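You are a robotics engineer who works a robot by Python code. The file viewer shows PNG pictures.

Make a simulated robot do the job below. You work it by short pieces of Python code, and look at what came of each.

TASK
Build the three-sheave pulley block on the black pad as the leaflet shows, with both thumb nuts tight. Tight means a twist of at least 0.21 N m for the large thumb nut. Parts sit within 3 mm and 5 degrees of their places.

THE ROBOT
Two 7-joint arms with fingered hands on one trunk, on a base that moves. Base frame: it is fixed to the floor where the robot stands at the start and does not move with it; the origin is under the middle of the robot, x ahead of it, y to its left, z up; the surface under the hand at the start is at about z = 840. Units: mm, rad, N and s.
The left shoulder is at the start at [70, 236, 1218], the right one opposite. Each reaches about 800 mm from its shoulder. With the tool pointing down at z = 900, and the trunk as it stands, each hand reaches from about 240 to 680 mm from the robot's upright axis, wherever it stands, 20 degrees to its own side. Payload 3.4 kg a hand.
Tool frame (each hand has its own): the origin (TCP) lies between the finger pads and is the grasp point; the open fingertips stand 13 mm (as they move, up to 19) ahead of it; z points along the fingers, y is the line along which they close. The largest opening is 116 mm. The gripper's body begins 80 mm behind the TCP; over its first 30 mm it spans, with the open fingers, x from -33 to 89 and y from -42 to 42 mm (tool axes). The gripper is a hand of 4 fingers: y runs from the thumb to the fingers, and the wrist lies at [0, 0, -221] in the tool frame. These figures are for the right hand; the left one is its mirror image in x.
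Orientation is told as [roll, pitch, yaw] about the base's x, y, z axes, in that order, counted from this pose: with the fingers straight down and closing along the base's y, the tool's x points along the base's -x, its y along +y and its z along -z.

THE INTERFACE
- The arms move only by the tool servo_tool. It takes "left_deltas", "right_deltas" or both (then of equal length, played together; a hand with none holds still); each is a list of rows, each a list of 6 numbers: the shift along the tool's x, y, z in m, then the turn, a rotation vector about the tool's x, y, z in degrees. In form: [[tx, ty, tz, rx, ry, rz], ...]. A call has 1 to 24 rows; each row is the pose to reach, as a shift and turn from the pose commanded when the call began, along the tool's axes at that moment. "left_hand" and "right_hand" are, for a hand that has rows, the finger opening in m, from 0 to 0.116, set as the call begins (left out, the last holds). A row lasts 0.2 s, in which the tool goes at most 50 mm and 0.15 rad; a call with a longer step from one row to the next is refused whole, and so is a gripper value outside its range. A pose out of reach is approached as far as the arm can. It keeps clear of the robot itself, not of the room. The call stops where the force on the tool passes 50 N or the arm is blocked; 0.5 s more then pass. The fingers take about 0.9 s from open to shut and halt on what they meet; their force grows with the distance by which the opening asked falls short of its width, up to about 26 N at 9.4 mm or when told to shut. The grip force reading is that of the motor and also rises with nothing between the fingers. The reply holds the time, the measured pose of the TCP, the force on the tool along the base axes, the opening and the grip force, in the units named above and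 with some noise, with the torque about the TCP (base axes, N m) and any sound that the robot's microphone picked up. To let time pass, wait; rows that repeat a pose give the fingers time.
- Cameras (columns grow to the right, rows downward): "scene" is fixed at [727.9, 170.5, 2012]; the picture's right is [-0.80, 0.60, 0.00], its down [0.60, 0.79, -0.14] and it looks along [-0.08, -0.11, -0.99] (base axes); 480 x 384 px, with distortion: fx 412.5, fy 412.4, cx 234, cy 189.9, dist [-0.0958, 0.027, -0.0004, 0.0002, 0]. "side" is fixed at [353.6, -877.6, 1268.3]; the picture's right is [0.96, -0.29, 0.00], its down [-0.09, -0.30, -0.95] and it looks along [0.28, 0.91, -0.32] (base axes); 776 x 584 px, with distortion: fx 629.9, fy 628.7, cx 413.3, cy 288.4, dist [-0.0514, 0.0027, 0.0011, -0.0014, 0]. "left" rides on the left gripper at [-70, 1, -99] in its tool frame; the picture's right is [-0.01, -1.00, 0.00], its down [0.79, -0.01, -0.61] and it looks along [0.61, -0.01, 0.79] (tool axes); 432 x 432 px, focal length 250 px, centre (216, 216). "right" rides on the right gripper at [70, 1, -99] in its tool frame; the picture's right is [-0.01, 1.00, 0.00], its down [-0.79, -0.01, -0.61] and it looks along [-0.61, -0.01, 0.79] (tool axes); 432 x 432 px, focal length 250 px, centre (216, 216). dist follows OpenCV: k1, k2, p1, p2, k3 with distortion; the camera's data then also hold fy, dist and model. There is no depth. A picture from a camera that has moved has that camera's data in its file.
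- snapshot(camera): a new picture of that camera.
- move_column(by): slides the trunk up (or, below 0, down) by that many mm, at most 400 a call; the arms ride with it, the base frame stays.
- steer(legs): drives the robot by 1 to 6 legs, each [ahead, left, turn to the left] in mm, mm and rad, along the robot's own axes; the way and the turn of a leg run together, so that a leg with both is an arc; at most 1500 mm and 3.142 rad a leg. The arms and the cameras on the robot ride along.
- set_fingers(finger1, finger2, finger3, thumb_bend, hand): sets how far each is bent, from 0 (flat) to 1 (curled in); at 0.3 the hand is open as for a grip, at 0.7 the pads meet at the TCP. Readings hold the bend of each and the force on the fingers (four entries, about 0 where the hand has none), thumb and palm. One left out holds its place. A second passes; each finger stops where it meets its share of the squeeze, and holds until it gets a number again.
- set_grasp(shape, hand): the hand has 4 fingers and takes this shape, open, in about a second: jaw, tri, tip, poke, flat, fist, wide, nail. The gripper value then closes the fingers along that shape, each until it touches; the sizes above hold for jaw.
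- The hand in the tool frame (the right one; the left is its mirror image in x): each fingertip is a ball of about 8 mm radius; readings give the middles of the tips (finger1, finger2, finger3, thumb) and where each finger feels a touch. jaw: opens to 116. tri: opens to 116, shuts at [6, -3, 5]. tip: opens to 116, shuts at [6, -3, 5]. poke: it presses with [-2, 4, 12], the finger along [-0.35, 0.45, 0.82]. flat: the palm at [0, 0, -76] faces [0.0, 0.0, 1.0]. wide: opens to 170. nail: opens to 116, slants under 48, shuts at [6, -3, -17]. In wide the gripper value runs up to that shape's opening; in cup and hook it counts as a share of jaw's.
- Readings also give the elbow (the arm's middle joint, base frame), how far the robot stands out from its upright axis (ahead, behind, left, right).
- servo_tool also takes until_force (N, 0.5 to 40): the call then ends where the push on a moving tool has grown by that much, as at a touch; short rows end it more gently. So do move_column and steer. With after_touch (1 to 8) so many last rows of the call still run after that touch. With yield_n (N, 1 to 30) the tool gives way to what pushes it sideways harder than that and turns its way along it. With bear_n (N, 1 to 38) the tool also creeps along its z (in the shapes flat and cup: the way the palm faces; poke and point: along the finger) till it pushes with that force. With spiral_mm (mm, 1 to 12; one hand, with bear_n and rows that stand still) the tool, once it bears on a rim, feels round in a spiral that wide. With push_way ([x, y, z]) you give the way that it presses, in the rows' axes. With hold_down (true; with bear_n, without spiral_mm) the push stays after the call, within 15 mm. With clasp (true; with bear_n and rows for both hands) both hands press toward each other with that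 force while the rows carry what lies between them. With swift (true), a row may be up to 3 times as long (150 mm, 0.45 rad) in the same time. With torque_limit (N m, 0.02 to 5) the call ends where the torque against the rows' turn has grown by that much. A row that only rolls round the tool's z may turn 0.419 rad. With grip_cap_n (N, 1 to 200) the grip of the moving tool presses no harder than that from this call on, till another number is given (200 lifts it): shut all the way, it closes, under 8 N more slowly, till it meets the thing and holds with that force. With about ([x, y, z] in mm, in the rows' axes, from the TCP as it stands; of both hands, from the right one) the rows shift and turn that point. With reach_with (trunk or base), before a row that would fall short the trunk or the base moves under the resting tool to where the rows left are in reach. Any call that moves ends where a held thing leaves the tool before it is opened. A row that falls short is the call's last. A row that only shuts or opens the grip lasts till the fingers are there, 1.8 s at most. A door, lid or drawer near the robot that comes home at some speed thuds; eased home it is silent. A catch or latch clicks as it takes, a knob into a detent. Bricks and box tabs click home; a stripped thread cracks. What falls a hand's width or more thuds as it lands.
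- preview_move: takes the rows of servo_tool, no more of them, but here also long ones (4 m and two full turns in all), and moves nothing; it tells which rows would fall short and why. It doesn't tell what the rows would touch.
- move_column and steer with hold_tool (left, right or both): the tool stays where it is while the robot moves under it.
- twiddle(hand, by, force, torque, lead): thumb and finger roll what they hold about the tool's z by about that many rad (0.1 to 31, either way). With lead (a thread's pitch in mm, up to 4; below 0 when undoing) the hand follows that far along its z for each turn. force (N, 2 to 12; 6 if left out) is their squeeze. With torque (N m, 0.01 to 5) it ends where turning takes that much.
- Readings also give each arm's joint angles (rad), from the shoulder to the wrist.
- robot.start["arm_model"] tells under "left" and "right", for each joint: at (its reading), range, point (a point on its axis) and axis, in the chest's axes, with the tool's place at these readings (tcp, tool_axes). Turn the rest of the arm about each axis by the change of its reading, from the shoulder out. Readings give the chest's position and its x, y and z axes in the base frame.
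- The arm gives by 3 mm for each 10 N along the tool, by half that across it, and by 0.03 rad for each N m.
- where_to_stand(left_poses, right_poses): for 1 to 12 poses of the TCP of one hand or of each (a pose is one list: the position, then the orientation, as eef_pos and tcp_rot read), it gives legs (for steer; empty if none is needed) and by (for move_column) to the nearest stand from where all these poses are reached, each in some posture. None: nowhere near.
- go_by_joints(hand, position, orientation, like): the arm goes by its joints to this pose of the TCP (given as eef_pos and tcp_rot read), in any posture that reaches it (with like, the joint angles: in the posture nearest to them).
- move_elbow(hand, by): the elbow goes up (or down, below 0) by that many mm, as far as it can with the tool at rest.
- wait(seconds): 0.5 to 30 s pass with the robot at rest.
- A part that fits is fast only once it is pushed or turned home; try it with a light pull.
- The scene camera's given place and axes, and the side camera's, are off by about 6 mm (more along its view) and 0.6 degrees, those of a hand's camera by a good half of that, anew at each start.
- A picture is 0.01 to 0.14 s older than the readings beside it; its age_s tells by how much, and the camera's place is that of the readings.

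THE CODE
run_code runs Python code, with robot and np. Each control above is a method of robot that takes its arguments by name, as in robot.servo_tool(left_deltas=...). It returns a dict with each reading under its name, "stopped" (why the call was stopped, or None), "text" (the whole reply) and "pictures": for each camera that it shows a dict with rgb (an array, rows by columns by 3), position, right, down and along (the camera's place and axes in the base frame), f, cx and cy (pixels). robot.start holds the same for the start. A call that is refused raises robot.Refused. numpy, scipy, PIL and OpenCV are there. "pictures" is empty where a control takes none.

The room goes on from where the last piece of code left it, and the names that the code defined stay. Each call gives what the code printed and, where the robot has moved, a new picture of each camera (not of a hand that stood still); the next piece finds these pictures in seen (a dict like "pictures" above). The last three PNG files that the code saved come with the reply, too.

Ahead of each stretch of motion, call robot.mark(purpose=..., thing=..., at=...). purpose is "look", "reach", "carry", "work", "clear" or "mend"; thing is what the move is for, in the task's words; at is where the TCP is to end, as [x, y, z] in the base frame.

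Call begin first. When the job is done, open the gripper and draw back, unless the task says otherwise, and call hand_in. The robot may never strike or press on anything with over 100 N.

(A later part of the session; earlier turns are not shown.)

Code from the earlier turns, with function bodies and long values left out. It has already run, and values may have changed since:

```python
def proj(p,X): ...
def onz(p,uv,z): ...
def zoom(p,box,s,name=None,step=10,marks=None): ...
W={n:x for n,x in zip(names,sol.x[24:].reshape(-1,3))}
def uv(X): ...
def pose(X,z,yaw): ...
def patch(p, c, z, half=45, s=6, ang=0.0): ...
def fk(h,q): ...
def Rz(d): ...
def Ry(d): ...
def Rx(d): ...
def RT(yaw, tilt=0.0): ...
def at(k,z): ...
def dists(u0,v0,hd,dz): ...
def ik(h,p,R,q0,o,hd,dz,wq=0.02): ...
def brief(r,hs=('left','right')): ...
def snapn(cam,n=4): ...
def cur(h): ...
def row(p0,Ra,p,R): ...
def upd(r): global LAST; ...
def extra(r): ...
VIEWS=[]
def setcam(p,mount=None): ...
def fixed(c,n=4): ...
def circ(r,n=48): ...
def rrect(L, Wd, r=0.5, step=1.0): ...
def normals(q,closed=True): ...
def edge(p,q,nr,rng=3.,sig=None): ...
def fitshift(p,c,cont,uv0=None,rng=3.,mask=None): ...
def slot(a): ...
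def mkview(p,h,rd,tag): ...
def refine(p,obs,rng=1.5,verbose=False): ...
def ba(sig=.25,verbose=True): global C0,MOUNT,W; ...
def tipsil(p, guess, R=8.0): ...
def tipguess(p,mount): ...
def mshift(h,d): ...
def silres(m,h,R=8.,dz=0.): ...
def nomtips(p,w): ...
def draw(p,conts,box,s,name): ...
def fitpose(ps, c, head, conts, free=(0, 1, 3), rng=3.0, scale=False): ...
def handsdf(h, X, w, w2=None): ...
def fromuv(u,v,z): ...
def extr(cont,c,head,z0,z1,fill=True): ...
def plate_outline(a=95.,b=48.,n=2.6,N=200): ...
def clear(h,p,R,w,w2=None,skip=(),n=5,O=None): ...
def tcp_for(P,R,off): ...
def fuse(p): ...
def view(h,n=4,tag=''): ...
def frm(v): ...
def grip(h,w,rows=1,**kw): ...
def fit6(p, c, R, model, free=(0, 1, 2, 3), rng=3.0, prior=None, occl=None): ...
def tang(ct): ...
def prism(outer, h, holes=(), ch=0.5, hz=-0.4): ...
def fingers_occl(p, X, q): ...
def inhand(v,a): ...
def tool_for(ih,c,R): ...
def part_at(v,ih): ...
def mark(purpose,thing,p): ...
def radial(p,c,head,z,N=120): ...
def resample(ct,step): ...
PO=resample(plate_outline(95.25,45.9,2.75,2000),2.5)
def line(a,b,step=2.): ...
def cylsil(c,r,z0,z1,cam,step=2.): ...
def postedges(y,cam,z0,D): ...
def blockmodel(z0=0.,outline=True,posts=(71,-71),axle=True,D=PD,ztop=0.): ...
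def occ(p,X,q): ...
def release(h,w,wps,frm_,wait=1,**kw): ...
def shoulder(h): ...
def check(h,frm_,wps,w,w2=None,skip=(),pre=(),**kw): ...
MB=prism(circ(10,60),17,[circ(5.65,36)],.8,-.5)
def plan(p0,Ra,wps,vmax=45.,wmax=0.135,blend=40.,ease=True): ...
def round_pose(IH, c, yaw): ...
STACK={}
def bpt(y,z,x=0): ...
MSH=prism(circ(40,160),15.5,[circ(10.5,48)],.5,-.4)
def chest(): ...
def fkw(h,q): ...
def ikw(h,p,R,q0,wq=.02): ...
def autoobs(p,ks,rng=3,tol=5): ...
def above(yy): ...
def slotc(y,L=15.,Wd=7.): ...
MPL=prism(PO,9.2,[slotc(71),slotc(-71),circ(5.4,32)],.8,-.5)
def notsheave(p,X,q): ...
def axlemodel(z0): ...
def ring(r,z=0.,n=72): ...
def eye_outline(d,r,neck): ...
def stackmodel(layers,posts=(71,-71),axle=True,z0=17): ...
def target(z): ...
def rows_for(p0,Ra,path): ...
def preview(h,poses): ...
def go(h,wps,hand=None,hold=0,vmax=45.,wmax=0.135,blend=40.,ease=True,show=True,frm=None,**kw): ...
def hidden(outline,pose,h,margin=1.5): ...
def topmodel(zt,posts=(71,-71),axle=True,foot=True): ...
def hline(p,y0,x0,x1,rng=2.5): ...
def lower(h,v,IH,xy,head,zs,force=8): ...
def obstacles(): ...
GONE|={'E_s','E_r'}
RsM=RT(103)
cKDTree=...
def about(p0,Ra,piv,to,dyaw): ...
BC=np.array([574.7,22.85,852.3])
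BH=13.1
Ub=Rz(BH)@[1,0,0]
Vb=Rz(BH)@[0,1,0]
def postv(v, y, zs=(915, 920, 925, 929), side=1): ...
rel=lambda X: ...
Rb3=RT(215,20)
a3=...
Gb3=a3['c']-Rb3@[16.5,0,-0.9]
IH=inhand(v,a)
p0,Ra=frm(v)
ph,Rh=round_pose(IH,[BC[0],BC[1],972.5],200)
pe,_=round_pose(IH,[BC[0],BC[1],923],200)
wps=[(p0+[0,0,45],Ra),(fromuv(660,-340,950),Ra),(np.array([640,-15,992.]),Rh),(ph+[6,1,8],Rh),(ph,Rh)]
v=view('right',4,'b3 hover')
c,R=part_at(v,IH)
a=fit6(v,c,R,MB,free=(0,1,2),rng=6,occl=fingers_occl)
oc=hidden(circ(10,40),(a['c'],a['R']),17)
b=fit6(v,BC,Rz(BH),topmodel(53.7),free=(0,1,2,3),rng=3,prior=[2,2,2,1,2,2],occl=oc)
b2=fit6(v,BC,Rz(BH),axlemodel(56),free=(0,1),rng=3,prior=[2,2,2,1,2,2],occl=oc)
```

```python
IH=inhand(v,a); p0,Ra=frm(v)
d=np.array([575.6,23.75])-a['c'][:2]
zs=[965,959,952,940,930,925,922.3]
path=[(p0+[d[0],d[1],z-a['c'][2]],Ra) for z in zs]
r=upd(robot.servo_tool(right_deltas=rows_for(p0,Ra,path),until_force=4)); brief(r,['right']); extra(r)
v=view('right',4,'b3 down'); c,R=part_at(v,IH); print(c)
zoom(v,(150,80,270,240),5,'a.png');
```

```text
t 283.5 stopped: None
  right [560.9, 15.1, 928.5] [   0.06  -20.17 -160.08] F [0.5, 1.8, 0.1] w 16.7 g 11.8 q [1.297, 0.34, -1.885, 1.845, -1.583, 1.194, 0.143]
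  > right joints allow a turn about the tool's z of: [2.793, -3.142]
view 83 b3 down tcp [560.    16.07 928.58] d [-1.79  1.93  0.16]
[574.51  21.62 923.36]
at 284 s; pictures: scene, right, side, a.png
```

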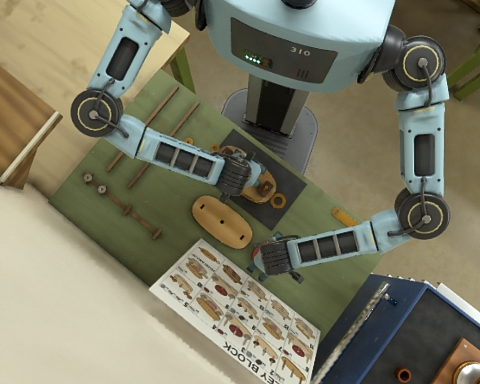

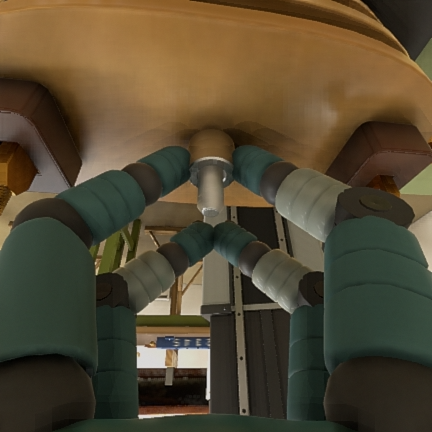

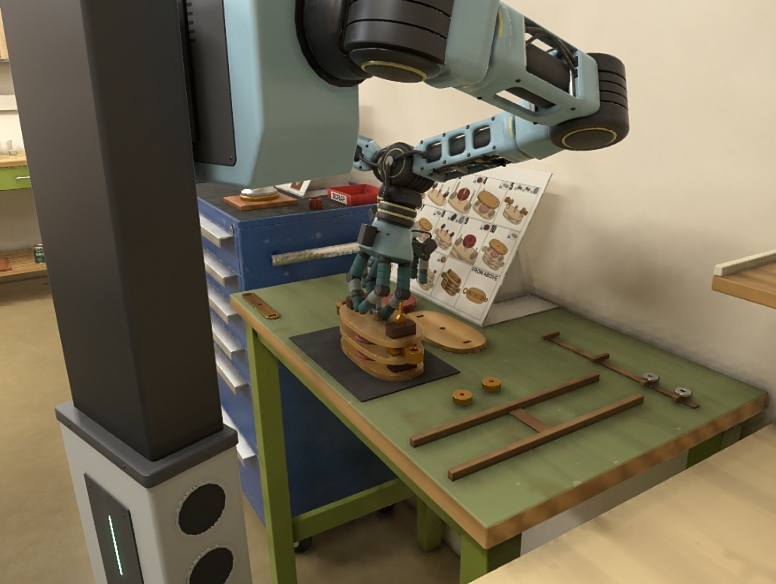

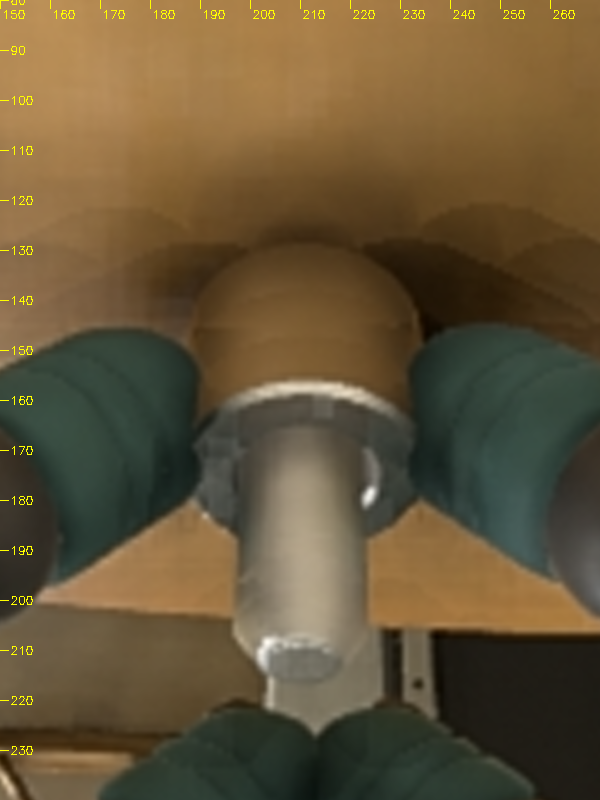

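```python
STACK['b3']=lambda:extr(circ(10,24),BC,0,905.9,922.9)
STACK['longbar']=lambda:extr(rrect(10,300),fromuv(844,-366,0),14.8,840,844)
p0,Ra=frm(v)
Rw=RT(240,15); Gw2=tcp_for(W['w2']+[0,0,-2],Rw,[18.6,0,5])
w1=[(p0+[0,0,68],Ra)]
w2=[(fromuv(690,-235,990),RT(212,19)),(fromuv(810,-450,930),RT(236,15)),(Gw2+[0,0,27],Rw)]
check('right',(p0,Ra),w1,28,28,skip=('b3',))
check('right',w1[-1],w2,33,33,pre=w1)
print(clear('right',Gw2,Rw,33,33,skip=('w2',)),clear('right',Gw2,Rw,20,0,skip=('w2',)))
Gw1=tcp_for(W['w1']+[0,0,-2],Rw,[18.6,0,5]); print(clear('right',Gw1,Rw,33,33,skip=('w1','w2')),clear('right',Gw1,Rw,20,0,skip=('w1','w2')))
```

```text
2 rows; reach 370 382 clear [((10.2, 'axle', 'dist+1-1'), 0), ((38.0, 'axle', 'dist+1-1'), 1)]
every row is in reach
16 rows; reach 370 493 clear [((20.1, 'w2', 'dist+1-1'), 15), ((21.8, 'w2', 'dist+1+1'), 14), ((28.4, 'w2', 'dist+1+1'), 13)]
every row is in reach
[(6.1, 'barw2', 'dist+1+1'), (6.6, 'longbar', 'dist+1-1'), (17.9, 'w1', 'dist+1-1'), (21.8, 'barw1', 'dist+1-1'), (23.4, 'rails', 'dist+1-1')] [(1.6, 'barw2', 'dist+1+1'), (3.2, 'longbar', 'dist+1-1'), (19.0, 'w1', 'dist+1-1'), (24.3, 'barw1', 'dist+1-1'), (27.1, 'rails', 'dist+1-1')]
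[(6.1, 'barw1', 'dist+1+1'), (6.7, 'longbar', 'dist+1-1'), (7.0, 'barw2', 'dist-1+1'), (9.6, 'rails', 'dist-1-1'), (48.6, 'wall', 'cam')] [(1.6, 'barw1', 'dist+1+1'), (3.3, 'longbar', 'dist+1-1'), (13.0, 'rails', 'dist-1-1'), (16.1, 'barw2', 'dist-1+1'), (48.6, 'wall', 'cam')]
at 284 s; pictures: scene, side
```

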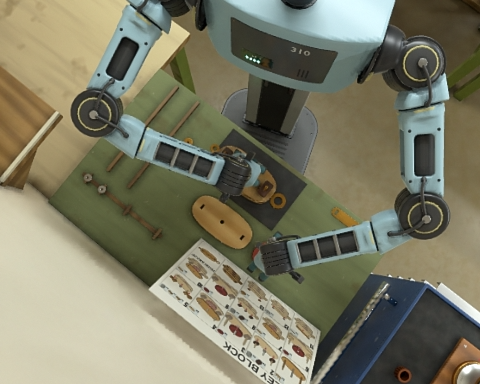

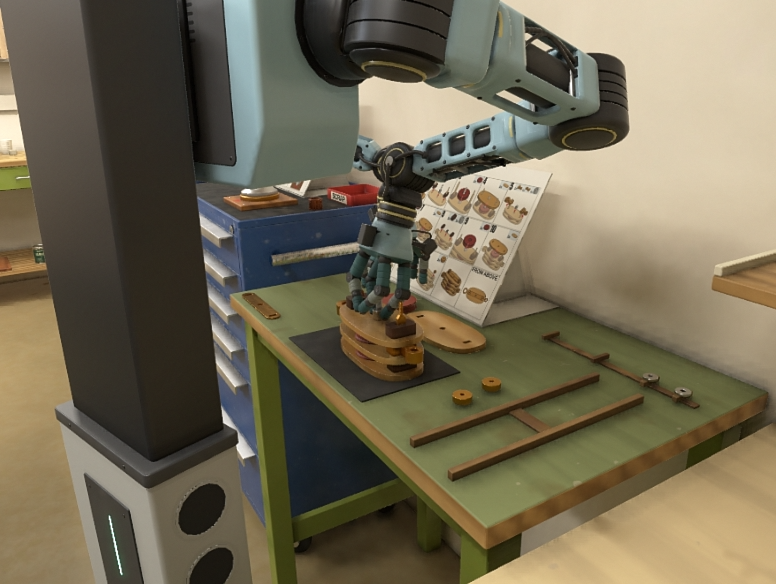

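```python
Rw=RT(235,15); Gw2=tcp_for(W['w2']+[0,0,-2],Rw,[18.6,0,5])
w2=[(fromuv(690,-235,990),RT(212,19)),(fromuv(810,-450,930),RT(232,15)),(Gw2+[0,0,27],Rw)]
mark('clear','bush',w1[-1][0])
r=release('right',28,w1,(p0,Ra),wait=2,vmax=40)
if not r['stopped']:
    mark('reach','washer',Gw2)
    r=go('right',w2,hand=33,frm=w1[-1],hold=0)
    vl=view('left',4,'pre shM')
    a=fit6(vl,W['shM']+[0,0,.1],np.eye(3),MSH,free=(0,1),rng=5,occl=fingers_occl); print(a['c'],a['e'],a['n'])
    a3=fit6(vl,a['c'],np.eye(3),MSH,free=(0,1,2),rng=2,occl=fingers_occl); print(a3['c'],a3['e'],a3['n'])
    zoom(vl,(90,30,340,260),3.5,'a.png',marks=a3['pts'][0]);
```

```text
t 285.6 stopped: None
  right [560.2, 16.8, 996.1] [   0.06  -20.11 -160.03] F [-0.4, -0.2, -0.8] w 28.5 g 0.1 q [1.401, 0.382, -1.787, 1.965, -1.482, 1.293, 0.208]
  > right joints allow a turn about the tool's z of: [2.793, -3.142]
t 290.0 stopped: None
  right [932.1, -260.9, 894.4] [   0.46  -14.67 -125.02] F [0.1, -0.1, -0.5] w 33.3 g 0.0 q [1.312, 1.042, -1.901, 1.325, -1.597, 1.257, -1.63]
  err [ 2.98 -0.05  5.12] [ 0.02 -0.55  0.1 ]
view 84 pre shM tcp [662.03 240.23 897.12] d [ 1.45  0.05 -0.55]
[664.1  241.35 855.35] 0.1961029138719502 233
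[664.09 241.38 855.44] 0.1965617386776885 233
at 290 s; pictures: scene, right, side, a.png
```

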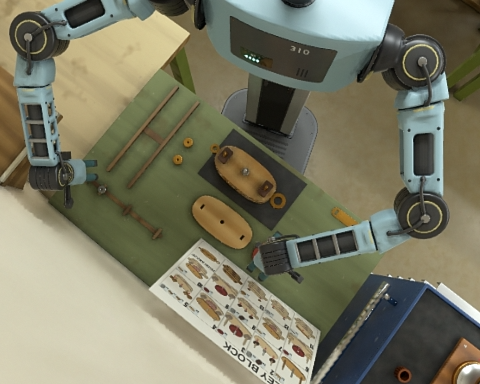

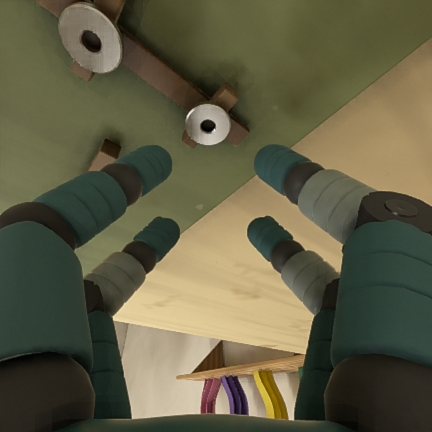

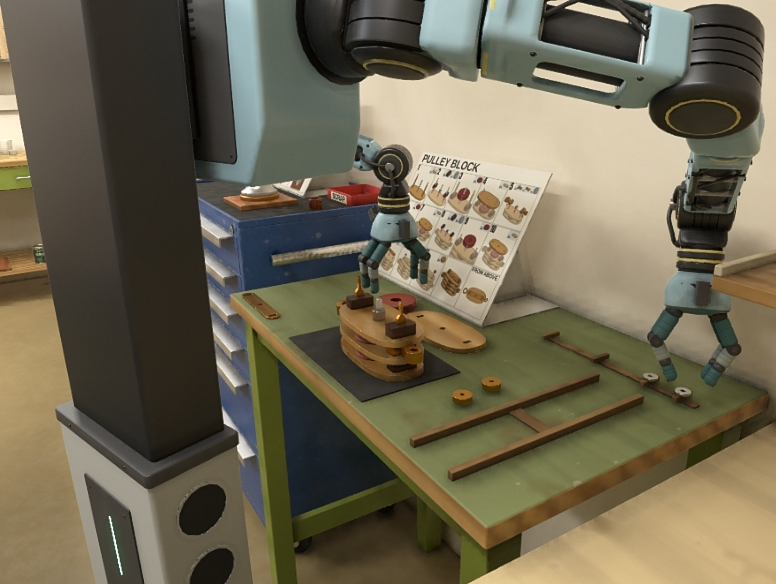

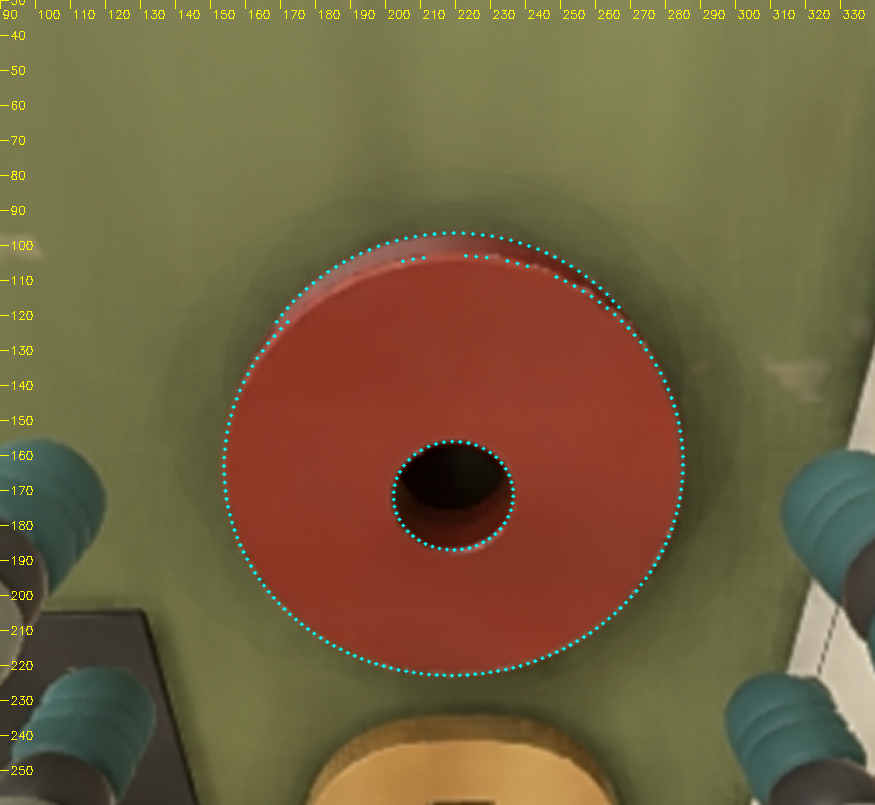

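```python
GsM=np.array([663.9,241.2,855.4-1.4])
mark('reach','sheave',GsM)
r=go('left',[(GsM,RsM)],frm=frm(vl),vmax=14,hold=1)
r=grip('left',56,grip_cap_n=22)
v=view('left',4,'grip shM')
a=fit6(v,a3['c'],np.eye(3),MSH,free=(0,1,2),rng=4,occl=fingers_occl); print(a['c'],a['e'],a['n'])
IH=inhand(v,a); print(IH[0])
GONE.add('shM')
p0,Ra=frm(v); BL=np.array([576.9,24.6])
ph,Rh=round_pose(IH,[BL[0],BL[1],970.],103); pe,_=round_pose(IH,[BL[0],BL[1],921.4],103); print(ph,pe)
wps=[(p0+[-4,0,50],Ra),(np.array([645,160,975.]),Rh),(np.array([612,60,990.]),Rh),(ph+[2,1,14],Rh),(ph,Rh)]
check('left',(p0,Ra),wps,64,64)
print(clear('left',pe,Rh,88,88))
for p,R in plan(p0,Ra,wps): 
    c=p+R@IH[0]; print(np.round(c,0), round(np.linalg.norm(c[:2]-bpt(71,0)[:2])),end=' | ')
```

```text
t 291.3 stopped: None
  left [662.7, 242.4, 855.8] [ -0.06   0.06 102.96] F [0.2, -0.2, 0.8] w 87.7 g 0.1 q [1.124, 0.503, -1.71, 1.354, -1.906, 1.15, 0.595]
  err [-1.2  1.2  1.8] [-0.04 -0.07 -0.04]
t 292.7 stopped: None
  left [662.8, 242.3, 855.7] [ -0.06   0.06 102.96] F [0.4, 0.4, -0.1] w 62.1 g 16.7 q [1.124, 0.504, -1.71, 1.356, -1.906, 1.148, 0.597]
  tips [[-19.2, 39.6, 4.4], [18.9, 42.6, 4.5], [18.2, -37.8, 4.3], [-18.7, -37.5, 3.4]] ff [16.6, 17.5, 16.6, 0.1, 16.9, 0.0]
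  > left joints allow a turn about the tool's z of: [3.491, -2.443]
view 85 grip shM tcp [664.39 242.48 855.64] d [ 3.18  0.36 -0.13]
[663.78 240.44 855.84] 0.30897796830852026 229
[ 1.86  1.06 -0.2 ]
[577.51  26.65 969.8 ] [577.51  26.65 921.2 ]
11 rows; reach 343 478 clear [((21.5, 'tipL', 'dist+1+1'), 6), ((29.7, 'tipL', 'dist+1+1'), 5), ((32.1, 'leaflet', 'dist+1-1'), 0)]
every row is in reach
[(2.6, 'p2', 'dist-1+1'), (15.7, 'sh2', 'dist-1+1'), (29.6, 'p1', 'dist+1+1'), (33.0, 'b3', 'dist-1+1'), (37.3, 'b2', 'dist-1+1')]
[662. 240. 874.] 181 | [659. 235. 905.] 175 | [654. 208. 933.] 150 | [648. 177. 958.] 123 | [639. 142. 976.] 95 | [627. 104. 983.] 69 | [613.  66. 988.] 60 | [596.  42. 987.] 62 | [581.  28. 984.] 68 | [578.  25. 975.] 70 | [577.  25. 970.] 70 |
at 293 s; pictures: scene, left, side
```

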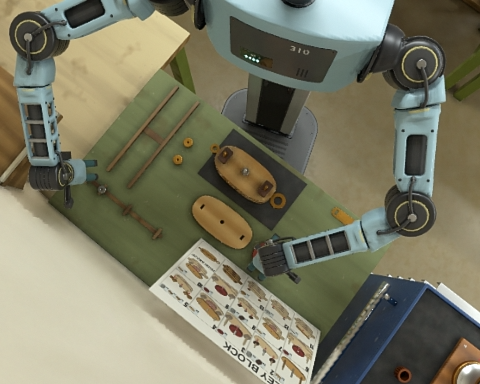

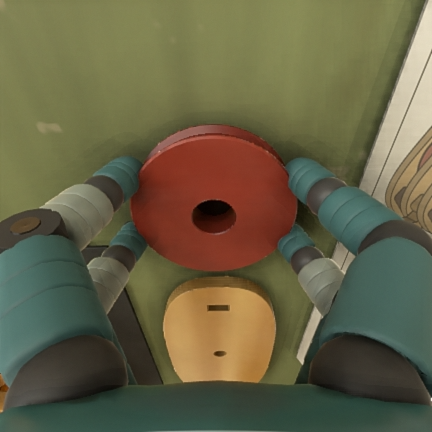

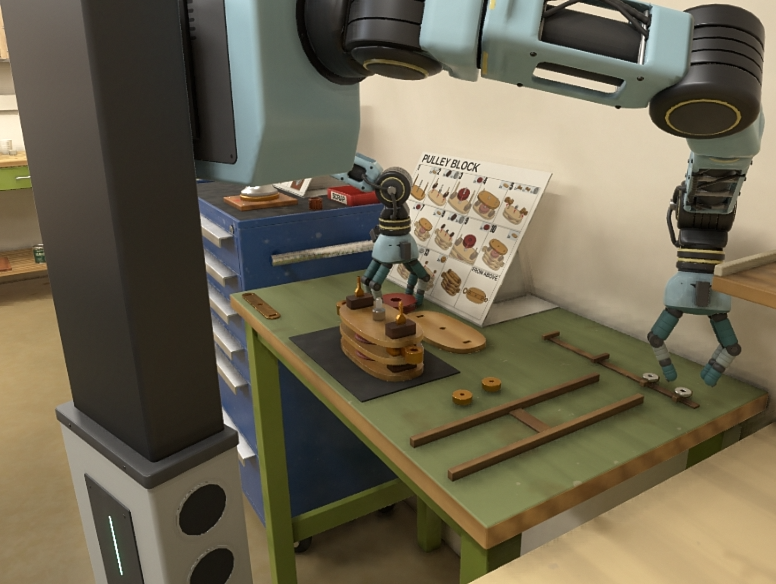

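```python
mark('carry','sheave',pe)
path=plan(p0,Ra,wps)+[(ph+[0,0,z-970],Rh) for z in (965,958,951,946,943.5,943.5,943.5)]
r=upd(robot.servo_tool(left_deltas=rows_for(p0,Ra,path))); brief(r,['left']); extra(r)
v=view('left',4,'shM over bush')
c,R=part_at(v,IH)
a=fit6(v,c,R,MSH,free=(0,1,2,4,5),rng=3,prior=[2,2,1,3,2,2],occl=fingers_occl); print(c,a['c'],a['x'],a['e'],a['n'])
im=np.clip(v['f32']*2.0,0,255).astype(np.uint8)
zoom(im,(185,185,245,240),14,'a.png',step=5);
zoom(v,(185,0,255,70),10,'b.png',step=5);
```

```text
t 297.0 stopped: None
  left [577.5, 24.5, 944.5] [  0.06   0.06 103.08] F [-0.1, 0.2, -0.8] w 61.8 g 15.7 q [1.182, 0.344, -1.768, 2.03, -2.049, 1.452, 1.396]
  > left joints allow a turn about the tool's z of: [4.538, -2.269]
view 86 shM over bush tcp [577.97  25.28 943.93] d [ 0.94  1.56 -1.14]
[577.36  23.24 944.14] [577.33  22.89 943.92] [-0.04 -0.34 -0.22  0.    0.14 -0.46] 0.26361409065912267 224
at 297 s; pictures: scene, left, side, a.png, b.png
```

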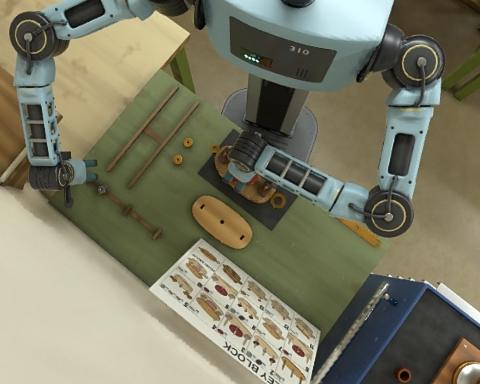

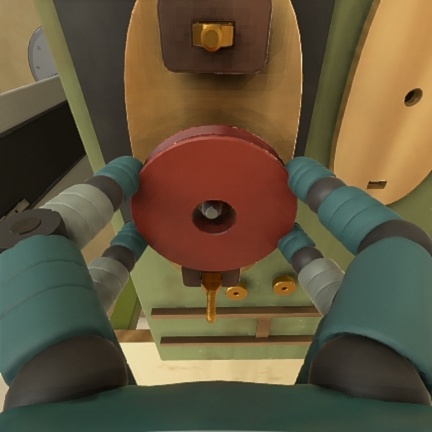

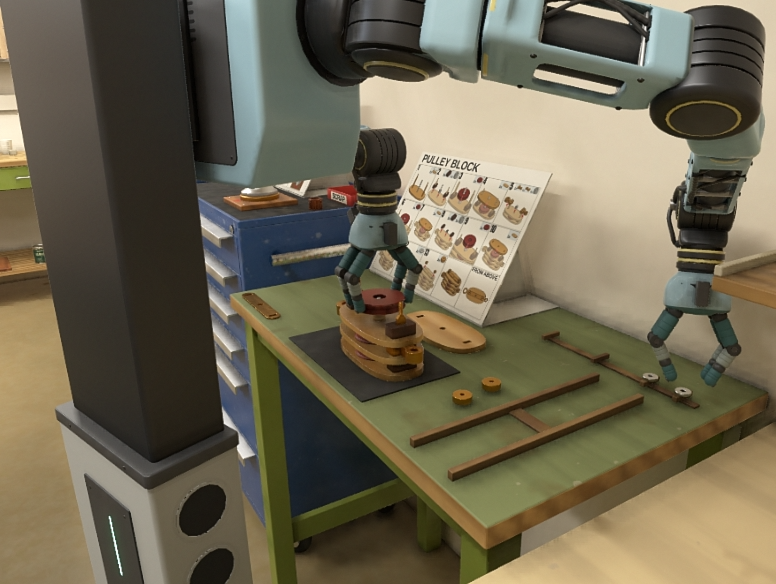

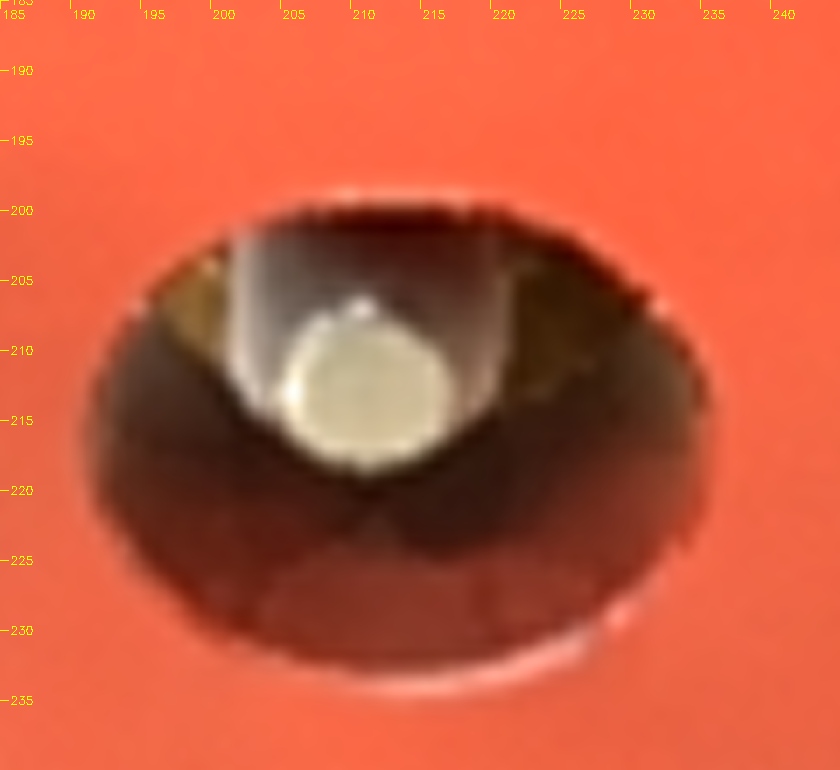

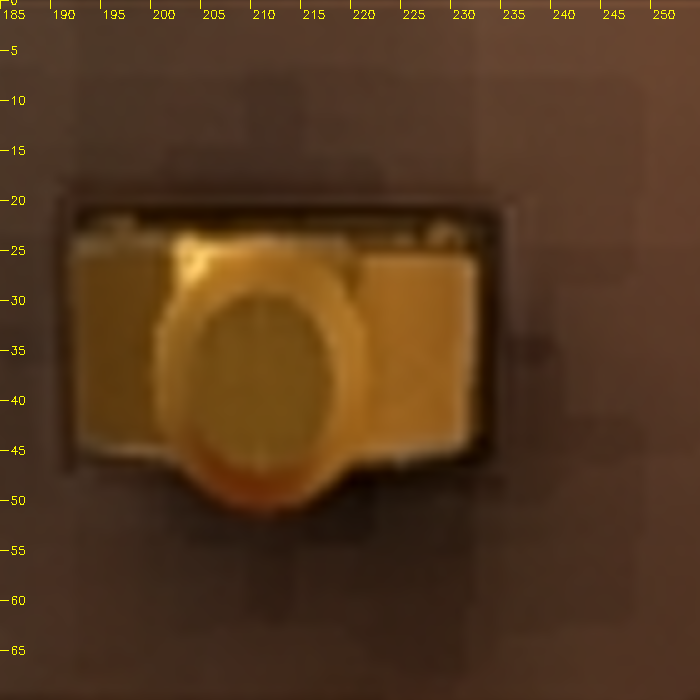

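```python
for z in (940.5,941.5): print('axle',rel(onz(v,[211.1,213],z)+71*Vb))
print('stud',rel(onz(v,[211,38],957.3)))
print('sheave',rel(a['c']+71*Vb),rel(a['c']+a['R']@[0,0,-15.5]+71*Vb))
# reference: the seated second sheave
vv=VIEWS[63]; aa=fit6(vv,np.array([576.6,23.8,894.3]),np.eye(3),MSH,free=(0,1,2,4,5),rng=3,prior=[2,2,1,3,2,2],occl=fingers_occl)
print('ref sheave',rel(aa['c']+71*Vb),'ref stud',rel(onz(vv,[214,45],957.3)))
zoom(vv,(175,0,255,90),9,'b.png',step=5);
```

```text
axle [ 1.38 -0.5 ]
axle [1.4  0.25]
stud [1.8  0.14]
sheave [ 2.57 -0.56] [ 2.67 -0.55]
ref sheave [2.33 0.38] ref stud [1.95 0.51]
at 297 s; pictures: b.png
```

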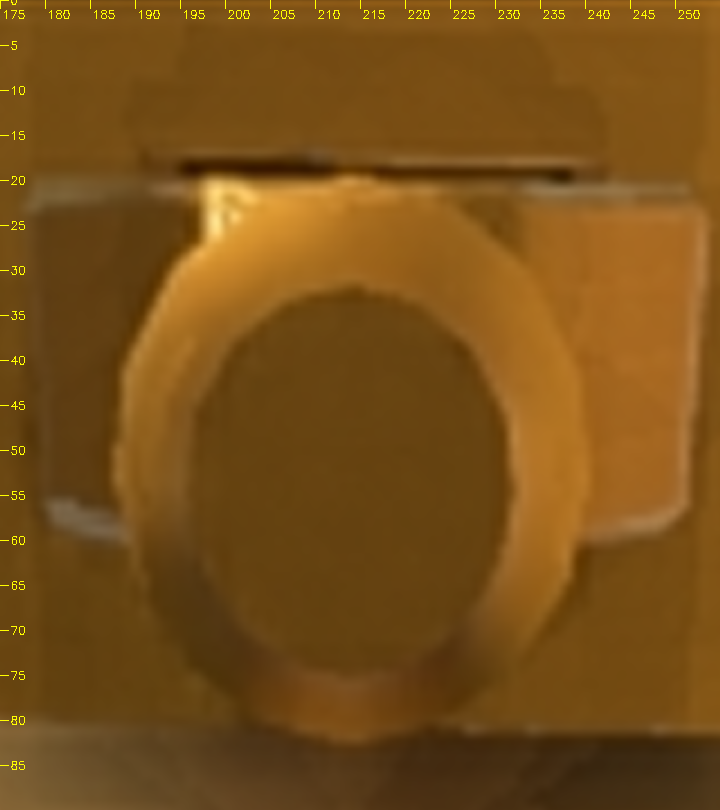

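```python
IH=inhand(v,a); p0,Ra=frm(v); c=a['c']; d=-1.15*Ub+0.25*Vb
seq=[(-2,0),(-4,1),(-5.2,3),(-6.2,5.5),(-7,8),(-7.8,10.5),(-8.4,12),(-9,9.5),(-9.6,7),(-10.6,4.5),(-13,2),(-17,0),(-21,0),(-23.6,0)]
path=[]
for dz,tw in seq:
    Rt=Rz(tw)@Ra; path.append((c+d+[0,0,dz]-Rt@IH[0],Rt))
r=upd(robot.servo_tool(left_deltas=rows_for(p0,Ra,path),until_force=12)); brief(r,['left']); extra(r)
v=view('left',4,'shM twist'); c,R=part_at(v,IH); print(c)
zoom(np.clip(v['f32']*1.6,0,255).astype(np.uint8),(175,180,255,270),9,'a.png');
```

```text
t 300.4 stopped: None
  left [575.1, 24.8, 922.2] [  0.11   0.34 103.3 ] F [0.3, 0.9, 4.0] w 62.4 g 16.4 q [1.143, 0.344, -1.798, 1.99, -2.098, 1.408, 1.384]
  > left joints allow a turn about the tool's z of: [4.538, -2.269]
view 87 shM twist tcp [576.57  25.42 921.44] d [ 2.95  1.24 -1.52]
[575.94  23.02 921.45]
at 300 s; pictures: scene, left, side, a.png
```

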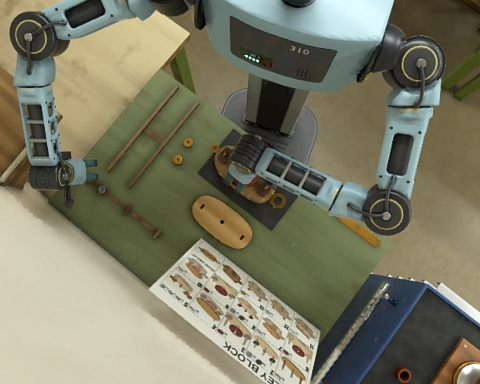

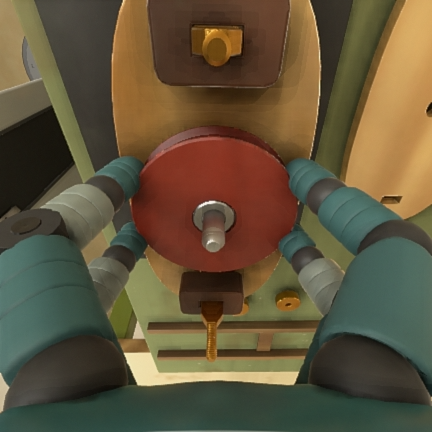

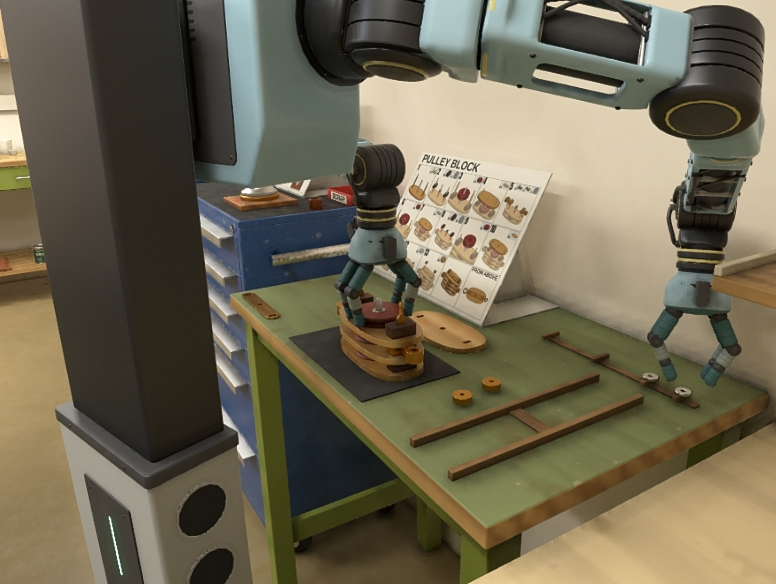

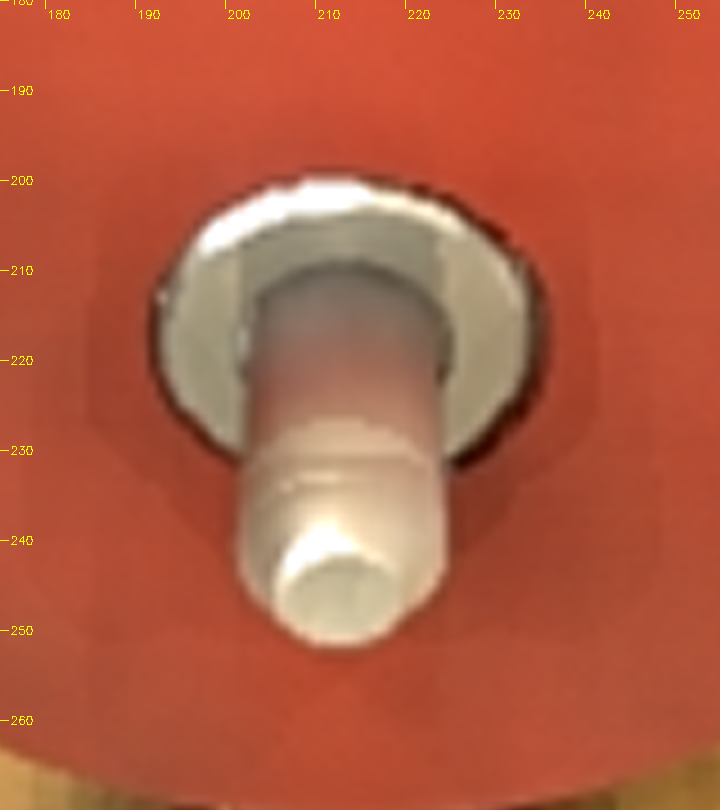

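```python
STACK['sh3']=lambda:extr(circ(40,100),BC,0,905.9,921.4)
p0,Ra=frm(v); RpM=RT(105.2); GpM=tcp_for([705.3,88.8,847],RpM,[7,0,5]); print(GpM)
wl=[(p0+[0,0,62],Ra),(np.array([672,78,965.]),RpM),(GpM+[0,0,42],RpM)]
check('left',(p0,Ra),wl,101,101,skip=('sh3',),vmax=42,blend=25)
print(clear('left',GpM,RpM,101,101), clear('left',p0,Ra,101,101))
path=plan(p0,Ra,wl,vmax=42,blend=25); print([ (np.round(p).tolist(),clear('left',p,R,101,101,n=1)) for p,R in path])
```

```text
[703.46  95.56 852.  ]
10 rows; reach 347 484 clear [((19.1, 'axle', 'dist-1+1'), 3), ((19.1, 'p2', 'dist-1+1'), 6), ((20.9, 'p2', 'dist+1+1'), 0)]
every row is in reach
[(1.3, 'pM', 'dist-1+1'), (4.0, 'leaflet', 'dist-1-1'), (27.7, 'p2', 'prox-1+1'), (28.6, 'p1', 'dist-1+1'), (30.1, 'base', 'dist-1+1')] [(6.9, 'p2', 'dist-1+1'), (10.5, 'sh3', 'dist-1+1'), (20.4, 'sh2', 'dist-1+1'), (31.3, 'p1', 'dist+1+1'), (40.4, 'b3', 'dist-1+1')]
[([577.0, 25.0, 938.0], [(14.0, 'sh3', 'dist-1+1')]), ([577.0, 26.0, 966.0], [(35.8, 'sh3', 'dist-1+1')]), ([594.0, 35.0, 980.0], [(39.2, 'axle', 'dist-1+1')]), ([625.0, 52.0, 974.0], [(19.1, 'axle', 'dist-1+1')]), ([656.0, 69.0, 968.0], [(26.7, 'axle', 'dist-1+1')]), ([679.0, 82.0, 948.0], [(20.7, 'sh3', 'dist-1+1')]), ([690.0, 88.0, 924.0], [(19.1, 'p2', 'dist-1+1')]), ([697.0, 92.0, 908.0], [(23.5, 'p2', 'dist-1+1')]), ([702.0, 95.0, 898.0], [(27.8, 'p2', 'dist-1+1')]), ([703.0, 96.0, 894.0], [(25.0, 'leaflet', 'dist-1-1')])]
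at 300 s; pictures: scene, side
```

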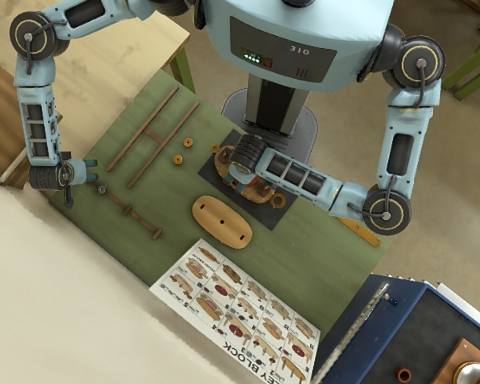

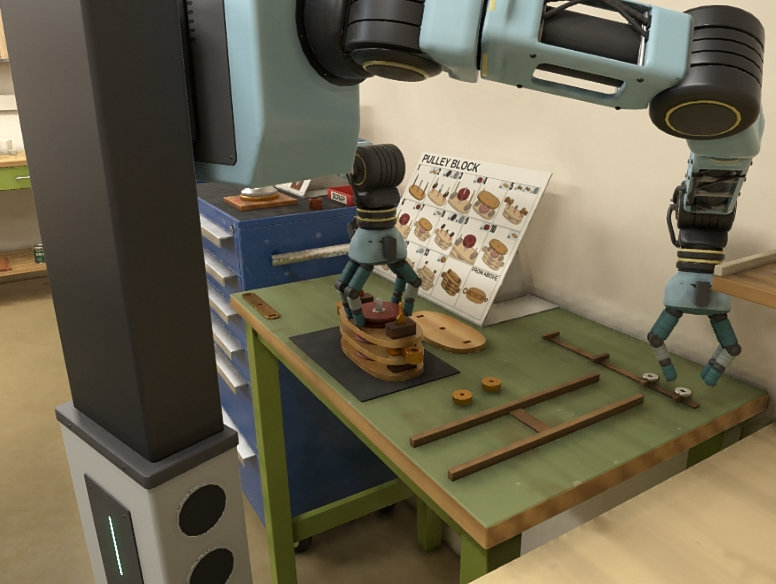

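```python
wl=[(p0+[0,0,62],Ra),(np.array([688,86,972.]),RpM),(GpM+[0,0,40],RpM)]
mark('clear','sheave',wl[0][0])
path=[(p0,Ra)]*2+plan(p0,Ra,wl,vmax=42,blend=25)
r=upd(robot.servo_tool(left_deltas=rows_for(p0,Ra,path+[path[-1]]*2),left_hand=.101)); brief(r,['left'])
v=view('left',4,'pre pM')
a=fit6(v,np.array([705.3,88.8,849.2]),Rz(15.2),MPL,free=(0,1,3),rng=5,occl=fingers_occl); print(a['c'],a['e'],a['n'],a['head'])
a3=fit6(v,a['c'],a['R'],MPL,free=(0,1,2,3),rng=2,occl=fingers_occl); print(a3['c'],a3['e'],a3['n'],a3['head'],uv(a3['c']))
zoom(v,(80,0,432,330),2.8,'a.png',step=20,marks=np.vstack([a3['pts'][0],proj(v,np.array([fromuv(775,y,840) for y in range(-115,30,10)]))]));
```

```text
t 304.6 stopped: None
  left [702.9, 94.8, 891.0] [  0.11  -0.17 104.91] F [0.7, -1.1, 0.2] w 100.9 g 0.0 q [1.145, 0.19, -1.698, 1.381, -1.958, 1.304, 0.949]
view 88 pre pM tcp [703.5   94.66 890.74] d [ 1.2  -0.27 -0.53]
[705.68  88.64 849.2 ] 0.36173538507601044 322 14.774068821588413
[705.65  88.73 849.86] 0.21791862565511594 322 14.820237053562925 [704.87 -94.71 849.86]
at 305 s; pictures: scene, left, side, a.png
```

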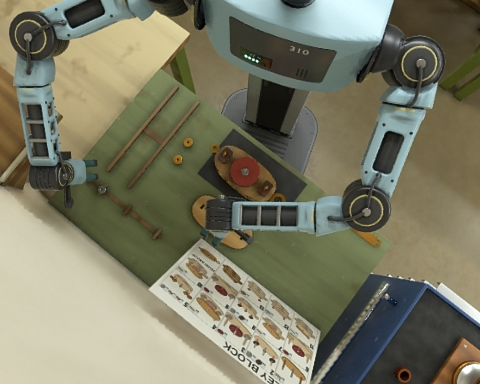

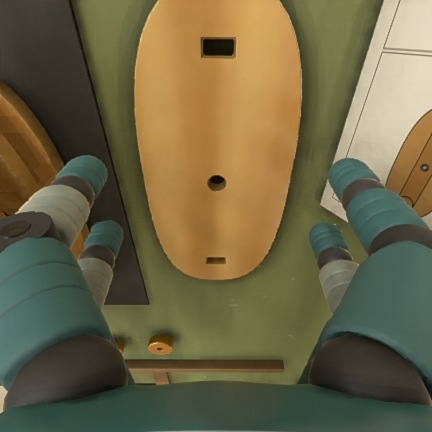

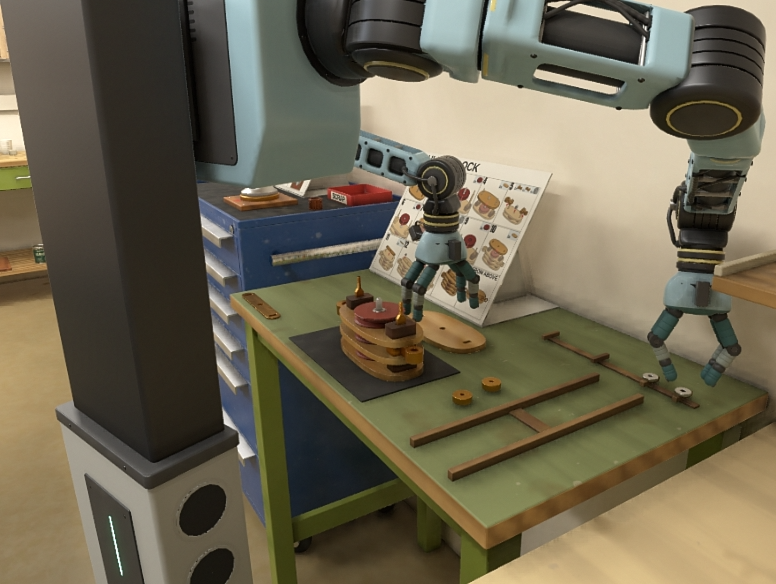

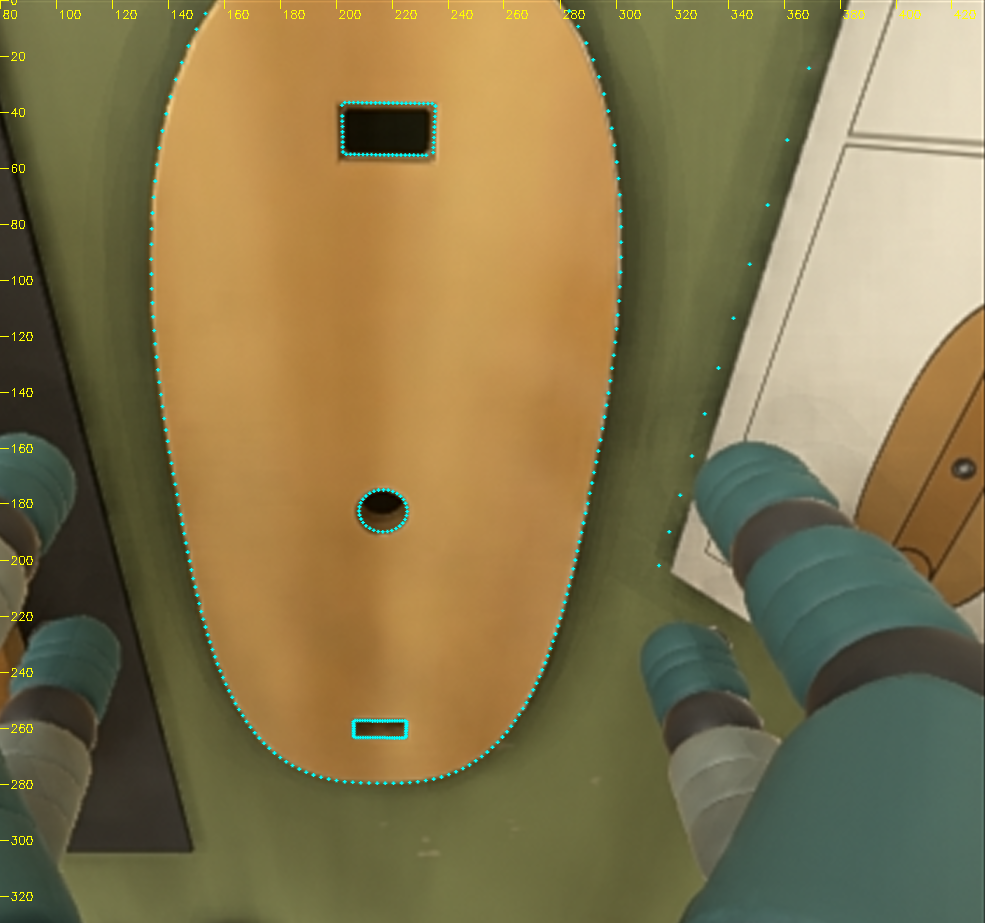

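```python
RpM=RT(90+a3['head']); GpM=tcp_for([705.5,88.7,847],RpM,[7,0,5])
mark('reach','cheek plate',GpM)
p0,Ra=frm(v)
path=[(GpM+[0,0,z-852],RpM) for z in (878,866,858,854.5,852.5,851)]
r=upd(robot.servo_tool(left_deltas=rows_for(p0,Ra,path),until_force=2.5)); brief(r,['left']); extra(r)
v=view('left',4,'at pM')
a=fit6(v,a3['c'],a3['R'],MPL,free=(0,1,2,3),rng=3,occl=fingers_occl); print(a['c'],a['e'],a['n'],a['head'],inhand(v,a)[0])
for i in (33,34):
    vv=VIEWS[i]; aa=fit6(vv,W['pL_c']+[0,0,1],Rz(18),MPL,free=(0,1,2,3),rng=4,occl=fingers_occl); print(i,vv['tp'],inhand(vv,aa)[0])
```

```text
t 306.9 stopped: None
  left [703.7, 96.0, 852.8] [  0.11  -0.17 104.91] F [-0.6, -0.4, 1.6] w 100.9 g 0.0 q [1.082, 0.143, -1.728, 1.255, -1.988, 1.225, 0.904]
  > left joints allow a turn about the tool's z of: [3.84, -2.443]
view 89 at pM tcp [704.42  95.74 852.06] d [ 1.44 -0.51 -1.48]
[705.38  89.07 850.14] 0.20166835755647636 313 14.875429715839571 [6.71 0.78 1.9 ]
33 [516.61 321.15 851.2 ] [10.31 -0.01  2.08]
34 [516.75 321.44 852.11] [10.37  0.28  2.58]
at 307 s; pictures: scene, left, side
```

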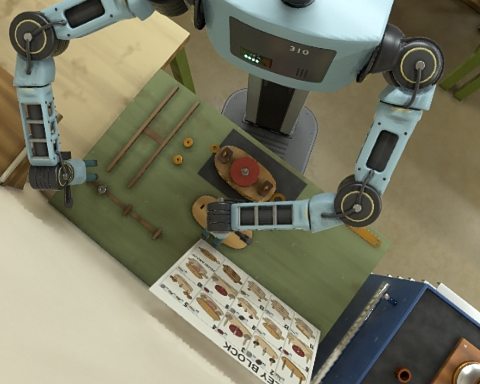

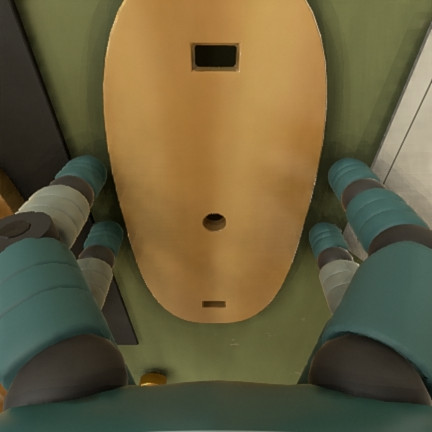

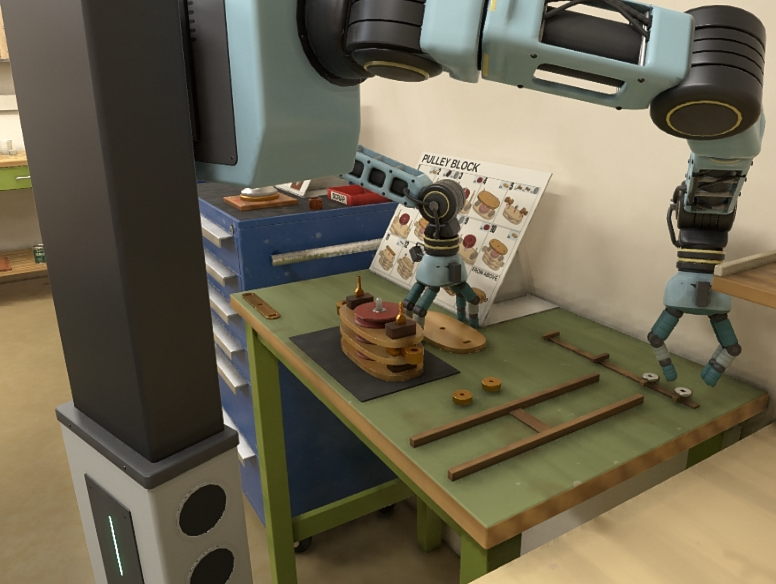

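```python
r=grip('left',76,grip_cap_n=18)
v=view('left',4,'grip pM')
a=fit6(v,a['c'],a['R'],MPL,free=(0,1,2,3),rng=3,occl=fingers_occl); print(a['c'],a['e'],a['n'],a['head']); IH=inhand(v,a); print(IH[0])
GONE.add('pM')
p0,Ra=frm(v); BLc=BC+1.6*Ub+0.1*Vb
ph,Rh=tool_for(IH,[BLc[0],BLc[1],957.5+7+9.2+1.],Rz(13.3)); pe,_=tool_for(IH,[BLc[0],BLc[1],932.2+1.],Rz(13.3)); print(ph,pe)
wps=[(p0+[0,0,60],Ra),(np.array([690,85,988.]),Rh),(ph+[12,6,11],Rh),(ph,Rh)]
check('left',(p0,Ra),wps,88,88)
print(clear('left',pe,Rh,101,101))
O=obstacles()
for p,R in plan(p0,Ra,wps): 
    c=p+R@IH[0]; X=c+np.vstack([PO+[0,0,-9.2],PO*.7+[0,0,-9.2],PO*.4+[0,0,-9.2]])@(R@IH[1]).T
    t=cKDTree(X); print(np.round(c,0), min((round(float(t.query(Y)[0].min())),k) for k,Y in O.items()),end=' | ')
```

```text
t 307.7 stopped: None
  left [703.9, 96.0, 853.1] [  0.    -0.06 104.91] F [0.5, 0.3, 4.3] w 84.6 g 18.3 q [1.082, 0.143, -1.728, 1.257, -1.99, 1.225, 0.904]
  tips [[-19.7, 52.6, 5.4], [18.7, 51.1, 4.8], [18.9, -51.3, 4.8], [-19.5, -49.7, 5.1]] ff [10.2, 10.1, 9.8, 0.0, 11.3, 0.0]
  > left joints allow a turn about the tool's z of: [3.84, -2.443]
view 90 grip pM tcp [704.2   96.1  852.54] d [ 0.61  0.19 -1.12]
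[705.56  89.26 850.64] 0.22459191471276652 300 15.108471293597683
[6.96 0.45 1.89]
[575.1   30.19 976.6 ] [575.1   30.19 935.1 ]
10 rows; reach 340 496 clear [((17.9, 'leaflet', 'dist-1-1'), 0), ((31.1, 'tipL', 'dist+1+1'), 5), ((34.0, 'leaflet', 'dist-1-1'), 1)]
every row is in reach
[(11.7, 'sh3', 'dist-1+1'), (18.4, 'p2', 'dist-1+1'), (31.1, 'sh2', 'dist-1+1'), (40.3, 'b3', 'dist-1+1'), (42.0, 's3L', 'dist+1+1')]
[706.  89. 868.] (29, 'leaflet') | [705.  89. 899.] (45, 'leaflet') | [700.  85. 937.] (51, 'p2') | [690.  78. 970.] (56, 'sh3') | [666.  66. 985.] (55, 'tipL') | [631.  50. 986.] (25, 'tipL') | [605.  37. 986.] (19, 'tipL') | [588.  29. 984.] (17, 'tipL') | [579.  25. 978.] (10, 'tipL') | [576.  23. 975.] (8, 'tipL') |
at 308 s; pictures: scene, left, side
```

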